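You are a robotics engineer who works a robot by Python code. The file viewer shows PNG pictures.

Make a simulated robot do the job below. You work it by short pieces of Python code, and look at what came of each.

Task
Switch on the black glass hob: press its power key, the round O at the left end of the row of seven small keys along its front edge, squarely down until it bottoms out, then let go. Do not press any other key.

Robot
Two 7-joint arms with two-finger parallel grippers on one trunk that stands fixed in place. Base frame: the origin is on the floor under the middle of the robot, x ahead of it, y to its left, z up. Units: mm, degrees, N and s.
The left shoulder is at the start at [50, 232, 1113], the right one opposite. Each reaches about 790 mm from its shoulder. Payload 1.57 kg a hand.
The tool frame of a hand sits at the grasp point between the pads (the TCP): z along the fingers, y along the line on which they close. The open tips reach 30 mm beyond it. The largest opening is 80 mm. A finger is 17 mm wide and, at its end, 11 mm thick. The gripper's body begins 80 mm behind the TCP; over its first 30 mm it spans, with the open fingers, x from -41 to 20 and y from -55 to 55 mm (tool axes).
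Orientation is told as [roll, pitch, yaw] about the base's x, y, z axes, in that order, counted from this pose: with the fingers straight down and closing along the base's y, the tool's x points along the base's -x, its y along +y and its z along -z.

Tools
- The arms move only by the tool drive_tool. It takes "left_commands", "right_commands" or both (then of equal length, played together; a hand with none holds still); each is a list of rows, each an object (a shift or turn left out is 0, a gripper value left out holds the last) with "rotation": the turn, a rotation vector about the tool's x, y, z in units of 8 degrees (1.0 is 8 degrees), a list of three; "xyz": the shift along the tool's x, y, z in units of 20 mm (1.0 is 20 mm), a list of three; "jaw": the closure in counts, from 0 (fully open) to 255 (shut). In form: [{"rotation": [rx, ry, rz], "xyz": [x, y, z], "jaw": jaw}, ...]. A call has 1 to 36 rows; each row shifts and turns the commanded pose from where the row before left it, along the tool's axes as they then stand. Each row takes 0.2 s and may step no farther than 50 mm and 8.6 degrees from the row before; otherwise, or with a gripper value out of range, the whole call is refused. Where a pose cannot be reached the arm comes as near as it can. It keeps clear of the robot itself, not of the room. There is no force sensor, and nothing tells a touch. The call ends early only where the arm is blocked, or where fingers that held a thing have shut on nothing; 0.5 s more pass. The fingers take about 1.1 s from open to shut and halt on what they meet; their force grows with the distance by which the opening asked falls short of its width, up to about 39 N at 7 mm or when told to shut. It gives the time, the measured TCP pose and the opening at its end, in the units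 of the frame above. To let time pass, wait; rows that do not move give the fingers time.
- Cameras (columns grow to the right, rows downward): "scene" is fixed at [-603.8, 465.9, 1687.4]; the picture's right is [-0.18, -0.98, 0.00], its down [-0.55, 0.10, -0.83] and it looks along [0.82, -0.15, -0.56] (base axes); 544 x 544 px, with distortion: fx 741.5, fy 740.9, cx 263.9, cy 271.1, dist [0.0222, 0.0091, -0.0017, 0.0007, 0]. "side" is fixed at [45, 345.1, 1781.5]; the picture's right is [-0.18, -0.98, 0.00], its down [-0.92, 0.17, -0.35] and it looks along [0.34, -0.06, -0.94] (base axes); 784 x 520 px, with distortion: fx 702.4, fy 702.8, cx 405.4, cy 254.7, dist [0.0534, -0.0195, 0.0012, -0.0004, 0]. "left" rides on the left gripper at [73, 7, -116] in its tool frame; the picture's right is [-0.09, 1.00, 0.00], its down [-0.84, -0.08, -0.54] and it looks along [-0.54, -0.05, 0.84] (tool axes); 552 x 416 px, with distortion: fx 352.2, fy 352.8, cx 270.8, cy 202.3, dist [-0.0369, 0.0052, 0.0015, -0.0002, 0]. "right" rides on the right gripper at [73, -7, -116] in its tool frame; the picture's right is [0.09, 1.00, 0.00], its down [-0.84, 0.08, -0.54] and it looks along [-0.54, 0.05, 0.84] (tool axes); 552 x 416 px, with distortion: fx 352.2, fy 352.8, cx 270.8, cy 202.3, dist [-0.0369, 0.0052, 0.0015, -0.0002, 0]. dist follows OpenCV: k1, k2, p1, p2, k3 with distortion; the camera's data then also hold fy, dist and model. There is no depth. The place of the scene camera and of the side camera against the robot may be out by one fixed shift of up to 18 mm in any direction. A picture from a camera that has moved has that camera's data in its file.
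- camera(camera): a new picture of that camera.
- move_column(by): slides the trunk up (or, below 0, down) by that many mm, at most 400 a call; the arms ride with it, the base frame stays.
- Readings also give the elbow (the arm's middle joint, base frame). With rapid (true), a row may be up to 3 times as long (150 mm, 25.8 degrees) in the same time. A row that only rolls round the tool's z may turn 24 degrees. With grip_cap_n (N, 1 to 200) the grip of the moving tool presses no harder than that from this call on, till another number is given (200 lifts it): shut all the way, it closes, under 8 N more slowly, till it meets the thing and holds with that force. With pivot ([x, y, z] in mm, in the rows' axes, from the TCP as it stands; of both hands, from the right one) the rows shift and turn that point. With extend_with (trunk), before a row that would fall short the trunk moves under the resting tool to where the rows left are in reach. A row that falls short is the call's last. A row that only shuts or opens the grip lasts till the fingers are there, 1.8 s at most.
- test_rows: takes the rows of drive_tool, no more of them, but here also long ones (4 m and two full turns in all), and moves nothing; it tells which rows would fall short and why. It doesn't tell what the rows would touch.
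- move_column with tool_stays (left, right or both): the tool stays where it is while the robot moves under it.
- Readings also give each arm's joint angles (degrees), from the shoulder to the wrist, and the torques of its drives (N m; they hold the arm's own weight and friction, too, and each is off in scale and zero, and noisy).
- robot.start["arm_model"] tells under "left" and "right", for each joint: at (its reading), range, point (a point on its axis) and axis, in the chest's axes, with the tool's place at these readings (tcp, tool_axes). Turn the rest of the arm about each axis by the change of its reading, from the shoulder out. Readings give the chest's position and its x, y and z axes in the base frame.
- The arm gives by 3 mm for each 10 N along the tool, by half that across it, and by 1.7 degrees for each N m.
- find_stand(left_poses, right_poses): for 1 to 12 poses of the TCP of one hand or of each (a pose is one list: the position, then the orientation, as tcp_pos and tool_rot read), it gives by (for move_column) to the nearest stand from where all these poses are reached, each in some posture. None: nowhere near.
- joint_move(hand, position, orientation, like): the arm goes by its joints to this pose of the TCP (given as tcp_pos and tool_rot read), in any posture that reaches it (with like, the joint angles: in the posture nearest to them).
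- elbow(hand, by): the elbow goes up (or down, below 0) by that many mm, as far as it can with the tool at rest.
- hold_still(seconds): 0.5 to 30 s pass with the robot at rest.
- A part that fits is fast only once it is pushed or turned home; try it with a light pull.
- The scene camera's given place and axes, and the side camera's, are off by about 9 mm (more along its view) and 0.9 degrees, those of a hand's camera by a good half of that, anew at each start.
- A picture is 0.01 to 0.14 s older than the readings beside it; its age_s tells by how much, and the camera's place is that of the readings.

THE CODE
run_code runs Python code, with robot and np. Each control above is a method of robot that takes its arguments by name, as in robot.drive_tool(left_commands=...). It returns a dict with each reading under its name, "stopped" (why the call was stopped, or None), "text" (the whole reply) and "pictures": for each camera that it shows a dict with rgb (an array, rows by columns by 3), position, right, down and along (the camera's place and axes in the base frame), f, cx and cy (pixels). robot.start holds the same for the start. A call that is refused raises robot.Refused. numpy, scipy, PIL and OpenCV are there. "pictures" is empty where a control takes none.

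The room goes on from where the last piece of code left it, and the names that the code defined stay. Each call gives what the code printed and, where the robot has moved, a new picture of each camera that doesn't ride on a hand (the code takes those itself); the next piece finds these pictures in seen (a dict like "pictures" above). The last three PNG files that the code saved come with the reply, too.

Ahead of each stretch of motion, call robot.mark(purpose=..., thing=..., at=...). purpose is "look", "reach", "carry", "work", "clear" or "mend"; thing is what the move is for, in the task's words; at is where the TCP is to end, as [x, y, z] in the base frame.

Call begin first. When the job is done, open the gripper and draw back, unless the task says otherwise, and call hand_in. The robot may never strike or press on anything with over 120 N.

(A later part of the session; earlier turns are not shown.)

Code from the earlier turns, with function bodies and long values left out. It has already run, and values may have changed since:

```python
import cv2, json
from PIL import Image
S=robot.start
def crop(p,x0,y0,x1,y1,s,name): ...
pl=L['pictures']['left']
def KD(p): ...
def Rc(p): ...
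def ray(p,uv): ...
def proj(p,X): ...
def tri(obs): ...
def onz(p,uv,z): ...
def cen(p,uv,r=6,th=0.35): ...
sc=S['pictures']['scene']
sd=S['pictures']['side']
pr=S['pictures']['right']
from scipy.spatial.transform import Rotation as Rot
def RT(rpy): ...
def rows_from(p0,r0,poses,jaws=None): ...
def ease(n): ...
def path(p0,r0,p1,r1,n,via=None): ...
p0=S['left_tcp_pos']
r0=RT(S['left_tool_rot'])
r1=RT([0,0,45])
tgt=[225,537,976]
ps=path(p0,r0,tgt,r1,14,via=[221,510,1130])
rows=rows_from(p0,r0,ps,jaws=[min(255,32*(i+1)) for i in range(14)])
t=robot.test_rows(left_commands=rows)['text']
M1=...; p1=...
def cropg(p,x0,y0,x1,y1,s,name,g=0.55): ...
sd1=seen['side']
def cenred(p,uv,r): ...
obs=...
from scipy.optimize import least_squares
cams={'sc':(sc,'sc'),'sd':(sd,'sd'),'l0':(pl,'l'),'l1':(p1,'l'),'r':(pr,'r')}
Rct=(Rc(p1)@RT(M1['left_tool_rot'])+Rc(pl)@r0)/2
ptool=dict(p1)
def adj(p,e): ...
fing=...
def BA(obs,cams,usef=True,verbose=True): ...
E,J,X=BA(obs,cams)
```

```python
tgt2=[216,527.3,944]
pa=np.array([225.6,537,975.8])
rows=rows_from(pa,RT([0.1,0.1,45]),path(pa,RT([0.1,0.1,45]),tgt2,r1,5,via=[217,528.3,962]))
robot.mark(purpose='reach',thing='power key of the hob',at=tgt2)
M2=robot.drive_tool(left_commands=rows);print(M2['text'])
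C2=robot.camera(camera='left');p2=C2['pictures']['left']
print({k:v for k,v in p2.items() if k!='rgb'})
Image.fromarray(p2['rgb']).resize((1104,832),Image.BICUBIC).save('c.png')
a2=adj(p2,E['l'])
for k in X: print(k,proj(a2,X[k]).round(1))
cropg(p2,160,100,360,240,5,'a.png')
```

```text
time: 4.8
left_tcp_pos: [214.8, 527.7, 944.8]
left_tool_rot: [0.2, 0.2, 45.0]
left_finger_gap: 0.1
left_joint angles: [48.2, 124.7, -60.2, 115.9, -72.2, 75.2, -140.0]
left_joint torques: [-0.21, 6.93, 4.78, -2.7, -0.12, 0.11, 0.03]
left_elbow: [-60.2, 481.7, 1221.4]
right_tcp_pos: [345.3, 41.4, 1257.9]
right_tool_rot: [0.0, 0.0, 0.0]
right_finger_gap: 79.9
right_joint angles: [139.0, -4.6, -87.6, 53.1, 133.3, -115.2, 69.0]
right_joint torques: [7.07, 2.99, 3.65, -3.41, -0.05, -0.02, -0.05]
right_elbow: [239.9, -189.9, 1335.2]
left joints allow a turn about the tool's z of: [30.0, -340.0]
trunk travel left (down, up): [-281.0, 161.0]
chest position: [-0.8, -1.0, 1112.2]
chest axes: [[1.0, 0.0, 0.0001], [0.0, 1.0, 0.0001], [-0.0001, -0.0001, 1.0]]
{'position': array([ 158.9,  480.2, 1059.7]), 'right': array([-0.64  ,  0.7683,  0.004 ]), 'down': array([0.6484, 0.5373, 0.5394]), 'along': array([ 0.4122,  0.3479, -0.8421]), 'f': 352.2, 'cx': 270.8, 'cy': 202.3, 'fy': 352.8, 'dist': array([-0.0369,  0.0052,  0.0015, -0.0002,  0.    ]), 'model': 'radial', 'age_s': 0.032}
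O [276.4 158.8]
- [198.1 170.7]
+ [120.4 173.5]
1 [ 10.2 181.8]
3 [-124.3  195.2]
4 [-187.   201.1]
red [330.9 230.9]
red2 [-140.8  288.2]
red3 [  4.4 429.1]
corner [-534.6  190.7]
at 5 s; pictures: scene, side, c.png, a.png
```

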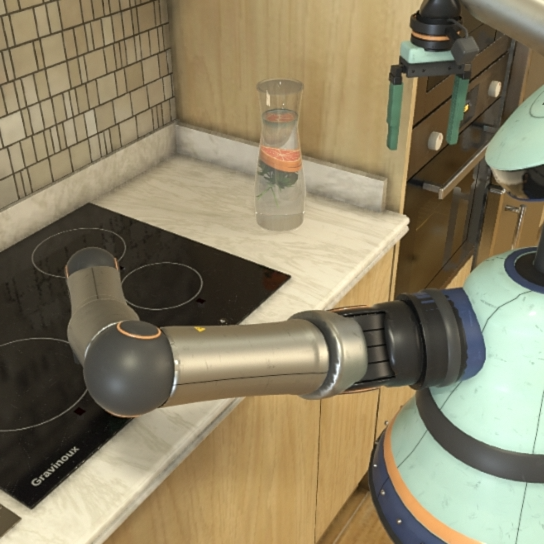

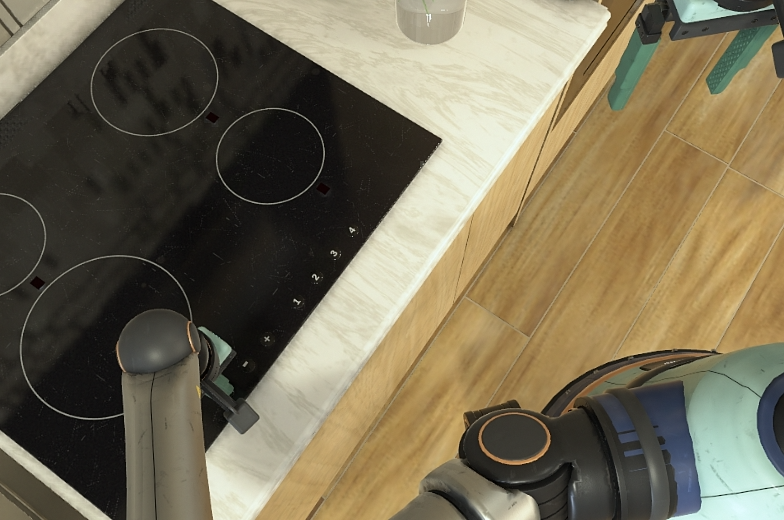

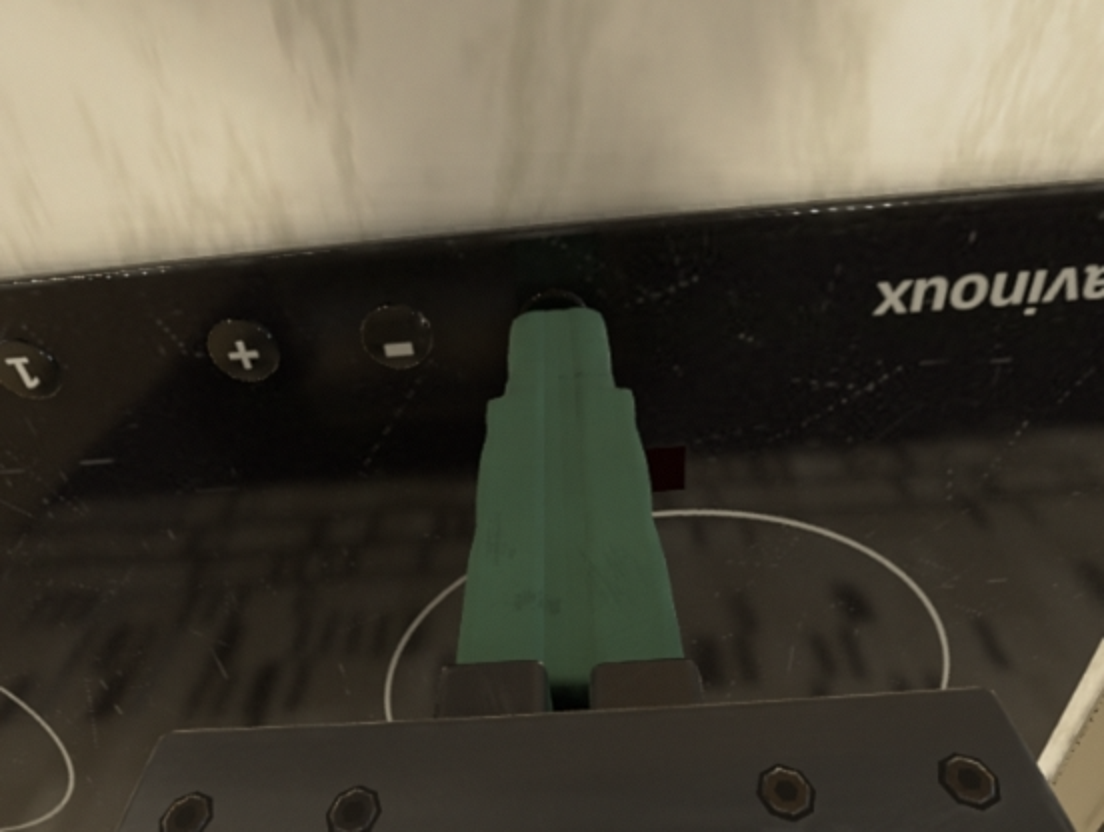

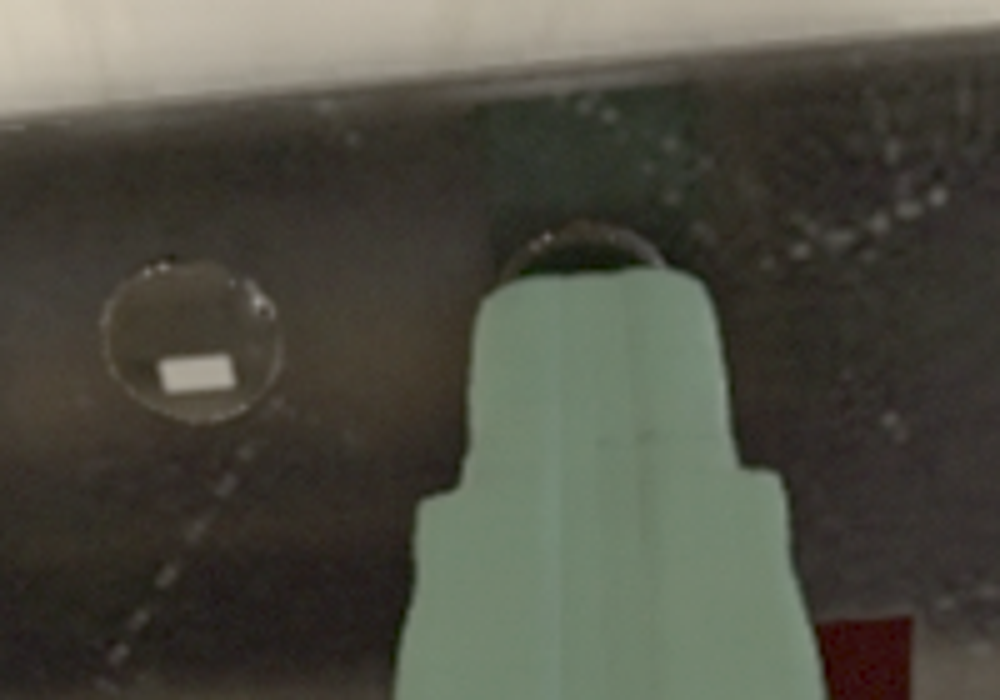

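```python
cams['l2']=(p2,'l')
obs['-']['l2']=cen(p2,(199,174.3),10);obs['+']['l2']=cen(p2,(121,177),11);obs['1']['l2']=cen(p2,(11,185.5),10)
print([obs[k]['l2'].round(1) for k in '-+1'])
E,J,X=BA(obs,cams)
def intool(c,Xw):
    a=adj(cams[c][0],E['l']+J[c]);t=adj(ptool,E['l'])
    return t['position']+Rc(t).T@(Rc(a)@(Xw-a['position']))
print({c:J[c].round(2) for c in J})
print('O in tool',intool('l2',X['O']).round(1),'minus',intool('l2',X['-']).round(1))
```

```text
[array([199. , 174.3]), array([121.2, 176.7]), array([ 11., 185.])]
chi2 16.7 62 w 8.14
sc [ 3.55 -0.83  4.64  0.2  -0.43 -0.51]
sd [ 5.12  1.26  2.57  0.48 -0.3   0.2 ]
l [-3.93 -1.88 -3.49  0.27 -0.04  0.05]
r [-0.3  -0.77 -1.01 -0.22  0.22 -0.11]
O [216.4 527.8 902.4] [0.7 0.8 1.5]
- [247.1 501.4 902.4] [0.8 0.7 1.5]
+ [274.  471.3 902.4] [0.9 0.7 1.5]
1 [316.  428.  902.4] [1.1 0.7 1.5]
3 [373.5 371.2 902.4] [1.3 0.9 1.5]
4 [401.8 343.  902.4] [1.5 0.9 1.5]
red [231.7 582.  900.9] [0.8 1.  1.7]
red2 [469.6 372.4 900.9] [1.7 1.1 1.7]
red3 [606.9 511.2 901. ] [2.4 1.6 1.7]
corner [514.4 196.8 900.6] [2.9 1.8 2.5]
{'l0': array([ 0.09,  0.07, -0.02,  0.03, -0.03,  0.02]), 'l1': array([ 0.15,  0.59,  0.06,  0.06, -0.01,  0.  ]), 'l2': array([-0.15, -0.64, -0.05, -0.06,  0.01, -0.01])}
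O in tool [-1.5 -0.7 41.7] minus [ -4.6 -41.1  41.6]
at 5 s; pictures: none, as the robot has not moved
```

```python
dz=[4.5,5,3.5,2.3,1.5,0.9];lat=[.55,.45,0,0,0,0]
rows=[{'xyz':[-1.0*l/20,-0.7*l/20,d/20]} for d,l in zip(dz,lat)]
robot.mark(purpose='work',thing='power key of the hob',at=[216,527.7,927])
M3=robot.drive_tool(left_commands=rows);print(M3['text'])
C3=robot.camera(camera='left');p3=C3['pictures']['left']
print({k:v for k,v in p3.items() if k!='rgb'})
Image.fromarray(p3['rgb']).resize((1104,832),Image.BICUBIC).save('c.png')
cropg(p3,160,100,360,240,5,'a.png')
```

```text
time: 6.3
left_tcp_pos: [215.9, 526.6, 935.9]
left_tool_rot: [0.1, -0.2, 45.1]
left_finger_gap: 0.1
left_joint angles: [47.9, 124.0, -61.7, 115.8, -73.2, 73.3, -139.8]
left_joint torques: [-3.1, 2.16, -0.47, -1.6, -0.53, -0.67, 0.01]
left_elbow: [-58.5, 487.9, 1223.1]
right_tcp_pos: [343.9, 39.3, 1256.8]
right_tool_rot: [0.1, -0.1, 0.0]
right_finger_gap: 79.9
right_joint angles: [138.9, -4.6, -87.6, 53.3, 133.3, -115.1, 69.0]
right_joint torques: [6.8, 2.92, 3.62, -3.49, -0.06, -0.06, -0.06]
right_elbow: [241.7, -189.6, 1332.3]
left joints allow a turn about the tool's z of: [30.0, -340.0]
trunk travel left (down, up): [-281.0, 161.0]
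chest position: [-0.8, -2.0, 1113.3]
chest axes: [[1.0, 0.0, 0.001], [0.0, 1.0, 0.0022], [-0.001, -0.0022, 1.0]]
{'position': array([ 159.3,  479.9, 1050.9]), 'right': array([-0.6398,  0.7685,  0.0022]), 'down': array([0.6451, 0.5355, 0.5451]), 'along': array([ 0.4177,  0.3502, -0.8384]), 'f': 352.2, 'cx': 270.8, 'cy': 202.3, 'fy': 352.8, 'dist': array([-0.0369,  0.0052,  0.0015, -0.0002,  0.    ]), 'model': 'radial', 'age_s': 0.049}
at 6 s; pictures: scene, side, c.png, a.png
```

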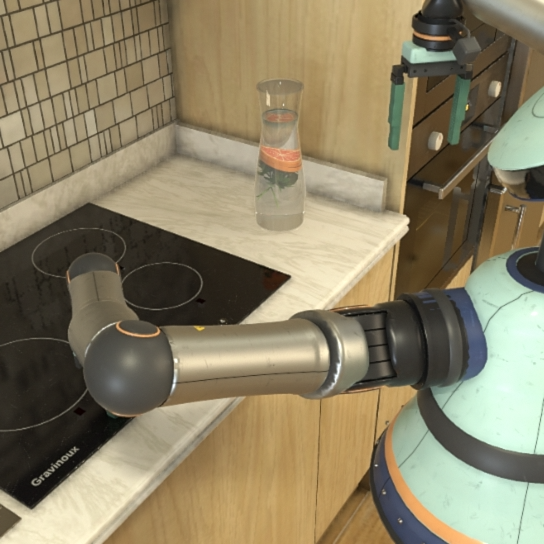

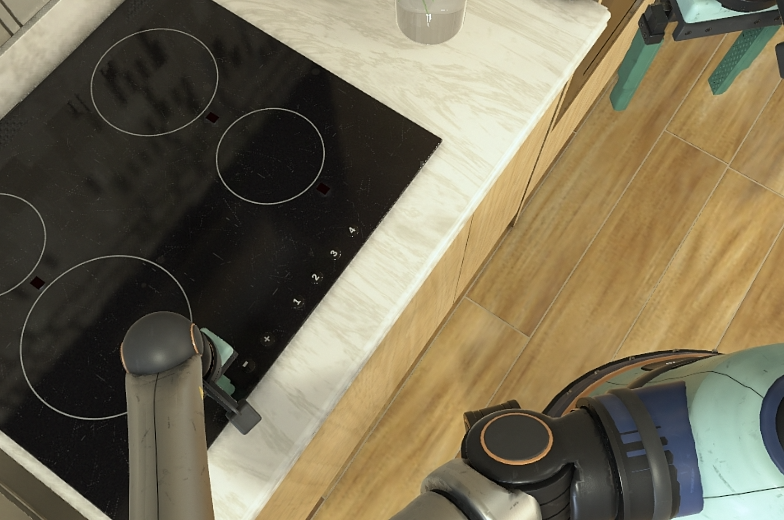

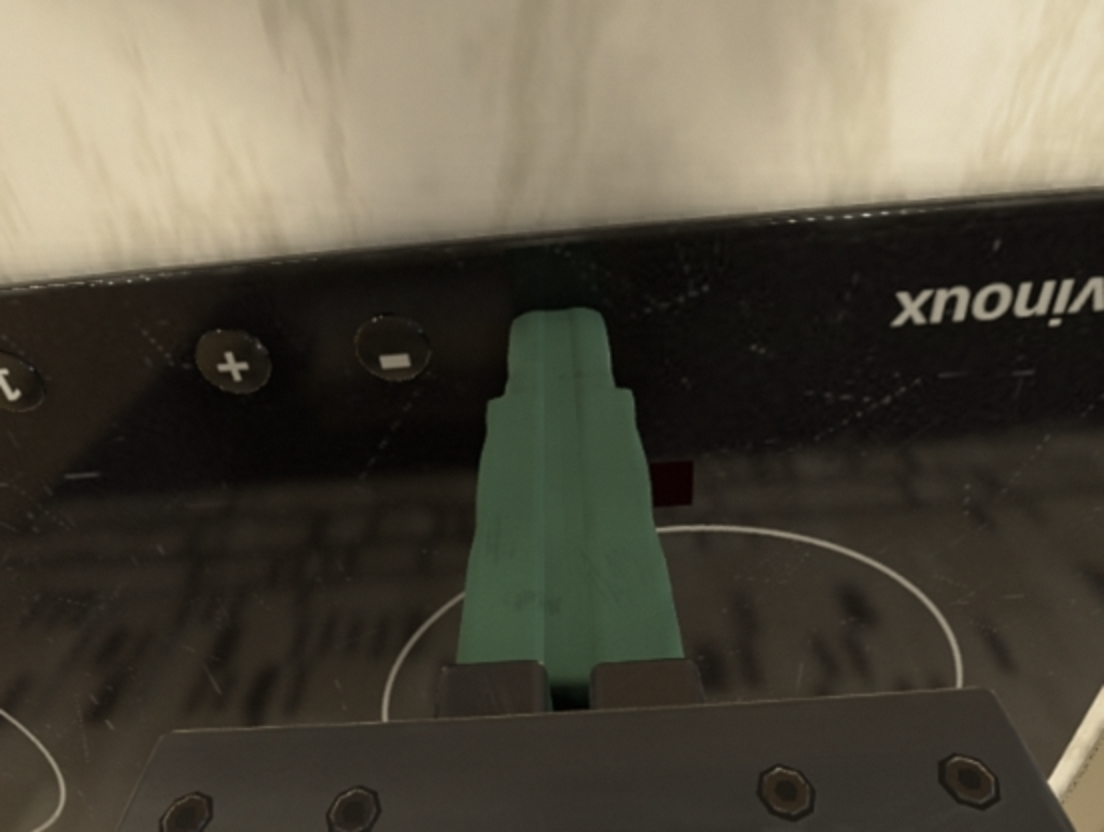

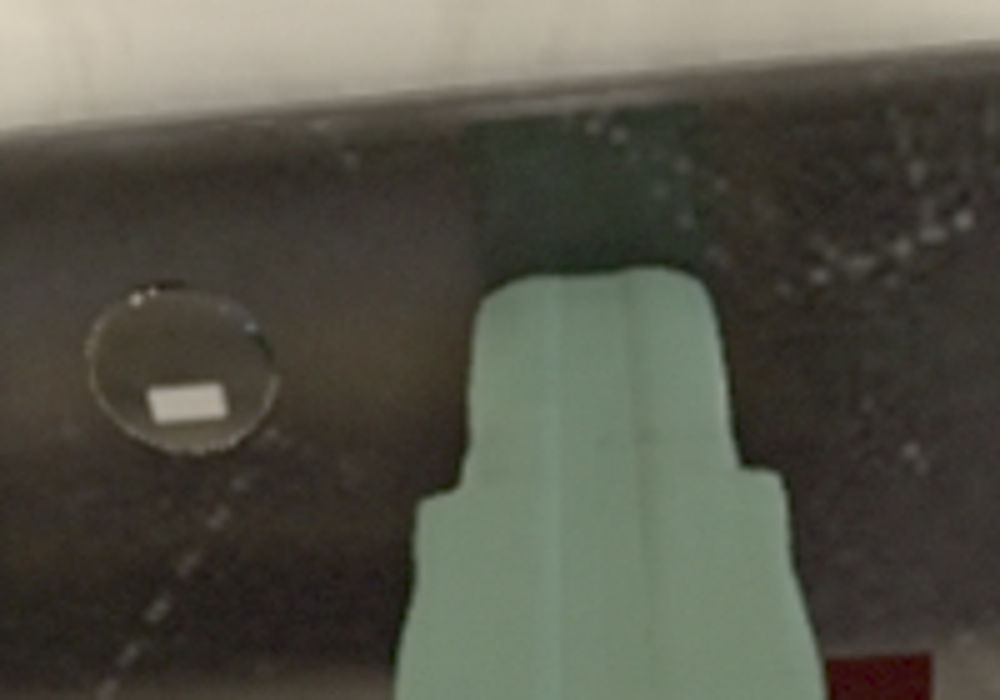

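```python
am=S['arm_model']['left']
def fk(q):
    P=np.array(am['point'],float);A=np.array(am['axis'],float);t=np.array(am['tcp'],float)
    for i in range(7):
        R=Rot.from_rotvec(A[i]/np.linalg.norm(A[i])*np.radians(q[i]-am['at'][i])).as_matrix()
        for j in range(i+1,7): P[j]=P[i]+R@(P[j]-P[i]);A[j]=R@A[j]
        t=P[i]+R@(t-P[i])
    return P,A,t
P,A,t=fk(M3['left_joint angles']);tip=t-[0,0,30]
Jv=np.array([np.cross(A[i],tip-P[i])/1000 for i in range(7)])
dt=np.array(M3['left_joint torques'])-np.array(M2['left_joint torques'])
F=np.linalg.lstsq(Jv,dt,rcond=None)[0];print('force by the tip',F.round(1),(Jv@F-dt).round(2))
cams['l3']=(p3,'l')
obs['-']['l3']=cen(p3,(197,180),11);obs['+']['l3']=cen(p3,(116,183),11)
E,J,X=BA(obs,cams,verbose=False)
print(X['O'].round(1),X['red'].round(1),'O in tool',intool('l3',X['O']).round(1),'minus',intool('l3',X['-']).round(1))
cropg(seen['scene'],70,385,150,445,12,'b.png')
```

```text
force by the tip [  3.2   2.  -23.1] [-0.29  0.    0.18  0.01  0.01 -0.04  0.02]
[216.5 527.9 902.7] [231.8 582.1 901.2] O in tool [-0.3 -0.1 33.2] minus [ -3.4 -40.4  33.2]
at 6 s; pictures: b.png
```

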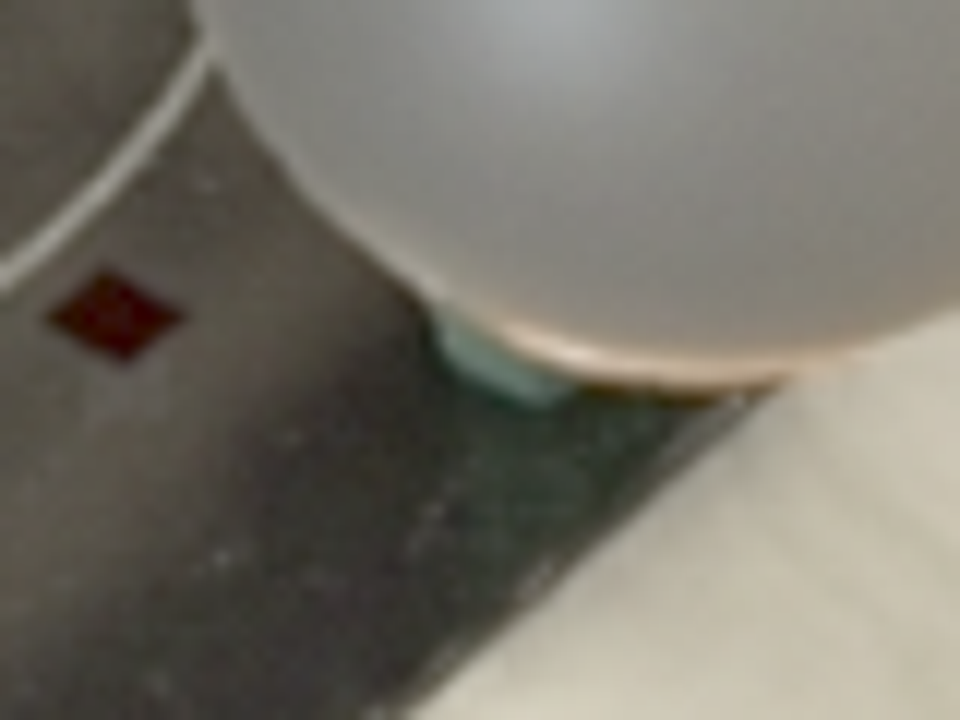

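```python
pa=np.array([216,527.5,927.]);tg=[200,505,1060]
ps=path(pa,r1,tg,r1,9,via=[216,527.5,1020])
rows=rows_from(pa,r1,ps,jaws=[255,255,255,210,160,110,60,10,0])
t=robot.test_rows(left_commands=rows)['text'];print(t)
if 'every row is in reach' in t:
    robot.mark(purpose='clear',thing='power key of the hob',at=tg)
    M4=robot.drive_tool(left_commands=rows);print(M4['text'])
    C4=robot.camera(camera='left');p4=C4['pictures']['left']
    Image.fromarray(p4['rgb']).resize((1104,832),Image.BICUBIC).save('c.png')
```

```text
every row is in reach
time: 8.6
left_tcp_pos: [199.9, 506.0, 1058.6]
left_tool_rot: [0.0, -0.1, 45.1]
left_finger_gap: 80.1
left_joint angles: [49.6, 131.3, -41.4, 114.1, -60.5, 93.0, -140.3]
left_joint torques: [-1.15, 6.32, 4.51, -3.54, -0.01, 0.14, 0.0]
left_elbow: [-80.8, 463.7, 1244.8]
right_tcp_pos: [345.2, 41.6, 1258.2]
right_tool_rot: [0.0, 0.0, 0.0]
right_finger_gap: 79.9
right_joint angles: [139.0, -4.6, -87.6, 53.1, 133.3, -115.2, 69.0]
right_joint torques: [6.62, 3.33, 3.35, -3.21, -0.02, -0.01, -0.06]
right_elbow: [237.9, -187.9, 1332.3]
left joints allow a turn about the tool's z of: [40.0, -320.0]
trunk travel left (down, up): [-281.0, 161.0]
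chest position: [0.2, 0.3, 1112.6]
chest axes: [[1.0, 0.0, 0.0], [0.0, 1.0, 0.0], [0.0, 0.0, 1.0]]
at 9 s; pictures: scene, side, c.png
```

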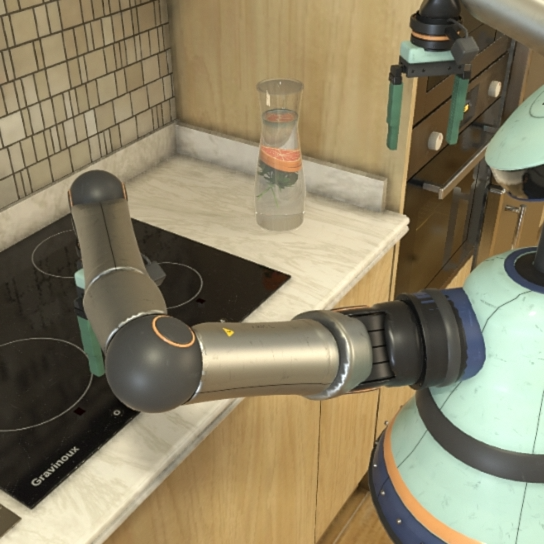

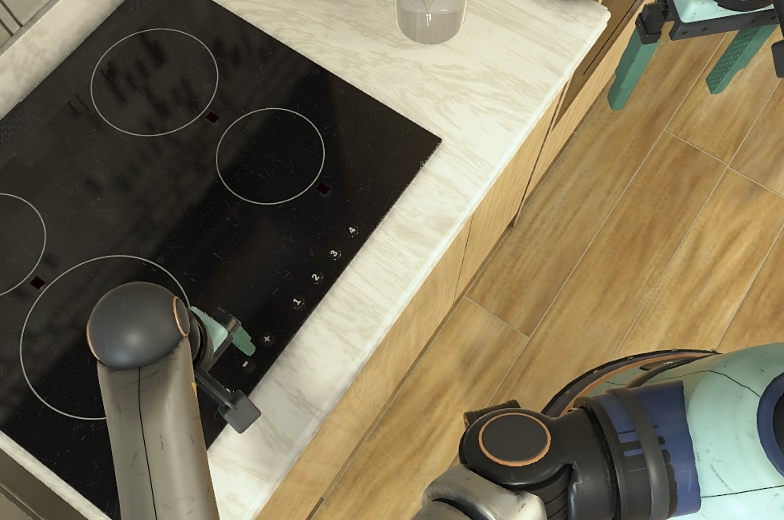

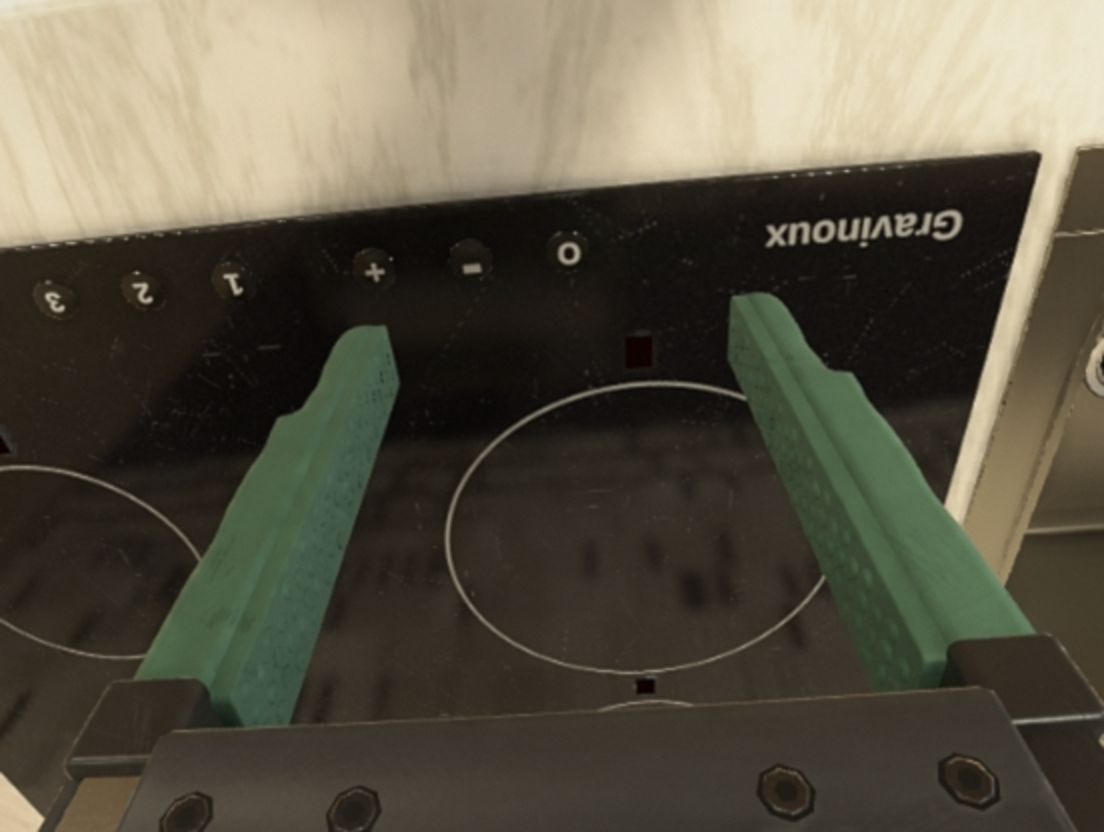

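```python
cams['l4']=(p4,'l')
obs['O']['l4']=cen(p4,(284,126),9);obs['-']['l4']=cen(p4,(235.5,134),8);obs['+']['l4']=cen(p4,(187,135.5),8)
obs['1']['l4']=cen(p4,(116.5,142),8);obs['3']['l4']=cen(p4,(27,150.5),8);obs['red']['l4']=cenred(p4,(319,175.5),12)
E,J,X=BA(obs,cams);print('O in tool',intool('l3',X['O']).round(1))
def ortho(c,z,x0=-70,x1=70,y0=-45,y1=45,s=7):
    a=adj(cams[c][0],E[cams[c][1]]+J.get(c,0))
    u=X['4']-X['O'];u[2]=0;u/=np.linalg.norm(u);v=np.cross([0,0,1],u)
    gy,gx=np.mgrid[y1:y0:-1/s,x0:x1:1/s]
    W=np.array([X['O'][0],X['O'][1],z])+gx[...,None]*u+gy[...,None]*v
    K,D=KD(a);cc=(W.reshape(-1,3)-a['position'])@Rc(a).T
    n=cc[:,:2]/cc[:,2:];r2=(n**2).sum(1);k=1+D[0]*r2+D[1]*r2**2
    xd=n[:,0]*k+2*D[2]*n[:,0]*n[:,1]+D[3]*(r2+2*n[:,0]**2);yd=n[:,1]*k+D[2]*(r2+2*n[:,1]**2)+2*D[3]*n[:,0]*n[:,1]
    im=cv2.remap(a['rgb'],(xd*K[0,0]+K[0,2]).reshape(gx.shape).astype('f4'),(yd*K[1,1]+K[1,2]).reshape(gx.shape).astype('f4'),cv2.INTER_CUBIC)
    return (255*(im/255.)**.55).astype(np.uint8)
z=X['red'][2]
Image.fromarray(np.vstack([np.hstack([ortho('l1',z,s=4),ortho('l2',z,s=4)]),np.hstack([ortho('l3',z,s=4),ortho('l4',z,s=4)])])).save('a.png')
g=lambda a:(255*(a/255.)**.6).astype(np.uint8)
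Image.fromarray(np.hstack([g(sd['rgb'][:,:460]),g(seen['side']['rgb'][:,:460])])).resize((1380,780),Image.BICUBIC).save('b.png')
Image.fromarray(np.hstack([g(sc['rgb'][385:445,70:150]),g(seen['scene']['rgb'][385:445,70:150])])).resize((1440,540),Image.BICUBIC).save('c.png')
```

```text
chi2 19.4 78 w 8.14
sc [ 3.51 -0.83  4.58  0.19 -0.42 -0.52]
sd [ 4.97  1.57  2.25  0.45 -0.3   0.21]
l [-3.99 -2.   -3.54  0.31 -0.05  0.05]
r [-0.17 -0.68 -1.02 -0.21  0.2  -0.12]
O [216.4 527.9 902.7] [0.7 0.7 1.4]
- [247.2 501.6 902.7] [0.7 0.6 1.4]
+ [274.  471.4 902.7] [0.8 0.6 1.4]
1 [316.  428.1 902.7] [1.  0.6 1.4]
3 [373.7 371.5 902.7] [1.2 0.8 1.4]
4 [401.9 343.2 902.7] [1.4 0.9 1.4]
red [231.7 582.1 901.3] [0.8 0.9 1.6]
red2 [469.7 372.6 901.3] [1.6 1.  1.6]
red3 [607.  511.3 901.3] [2.3 1.5 1.6]
corner [514.5 197.  901. ] [2.9 1.7 2.4]
O in tool [-0.3 -0.  33.2]
at 9 s; pictures: a.png, b.png, c.png
```

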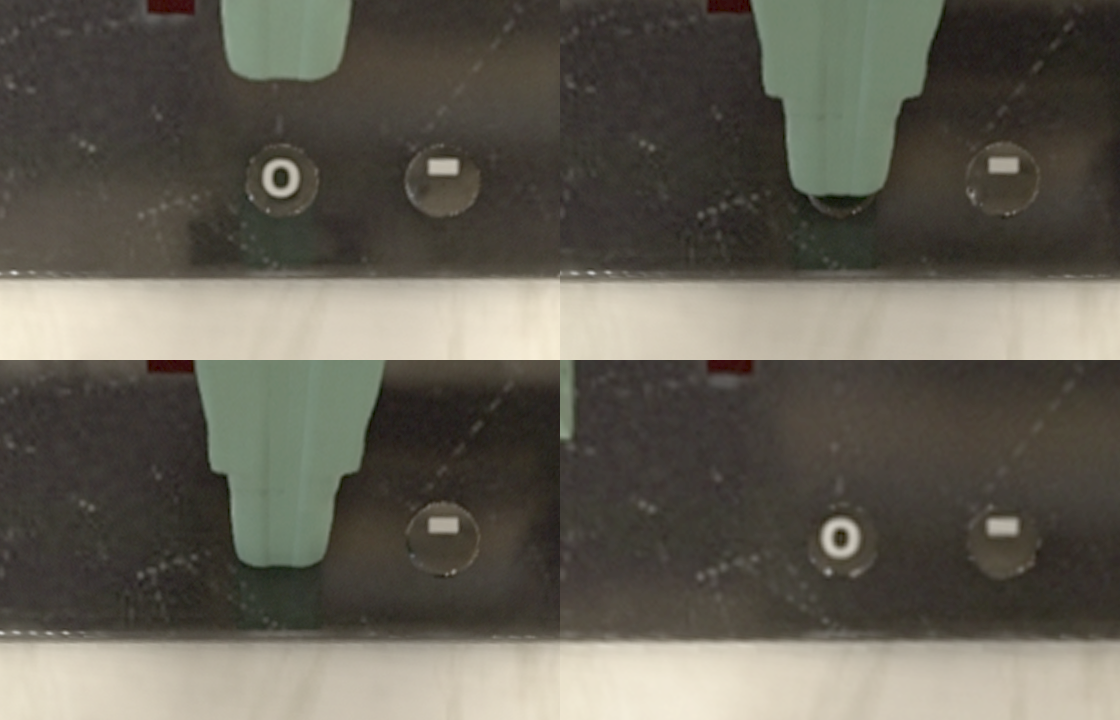

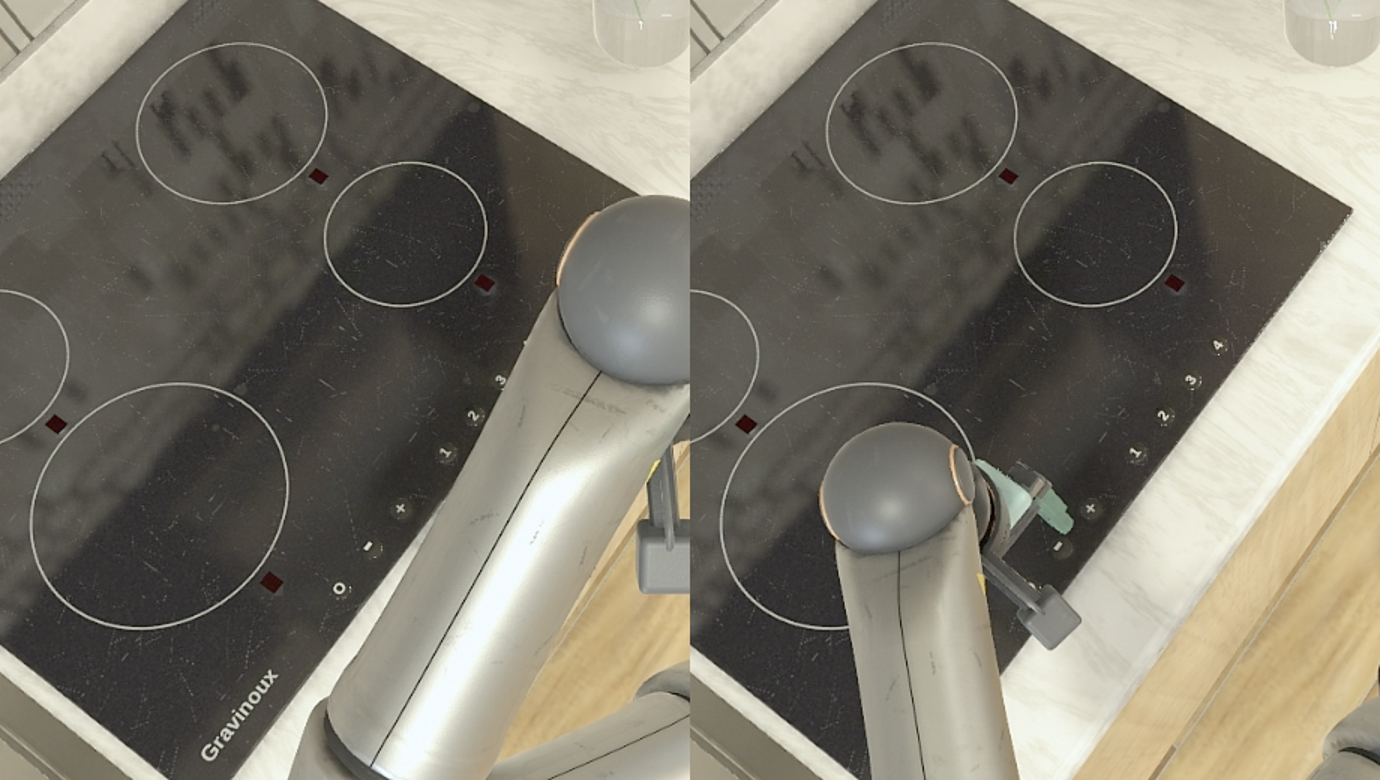

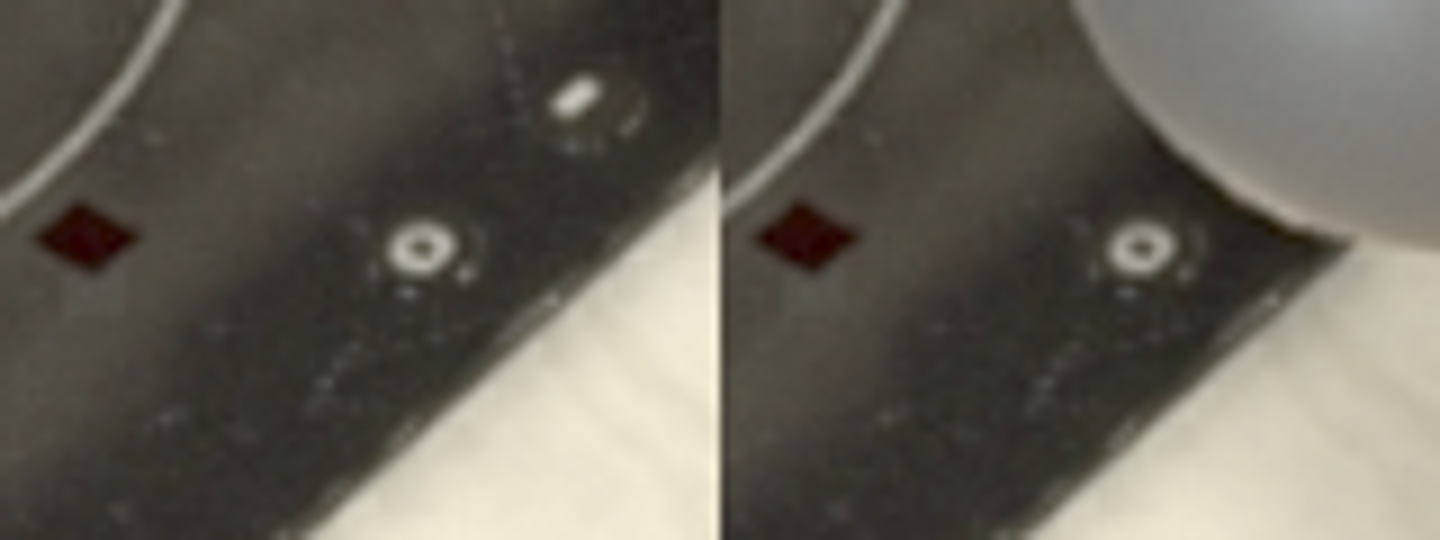

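Request:
hand_in()

```text
Handed in.
```

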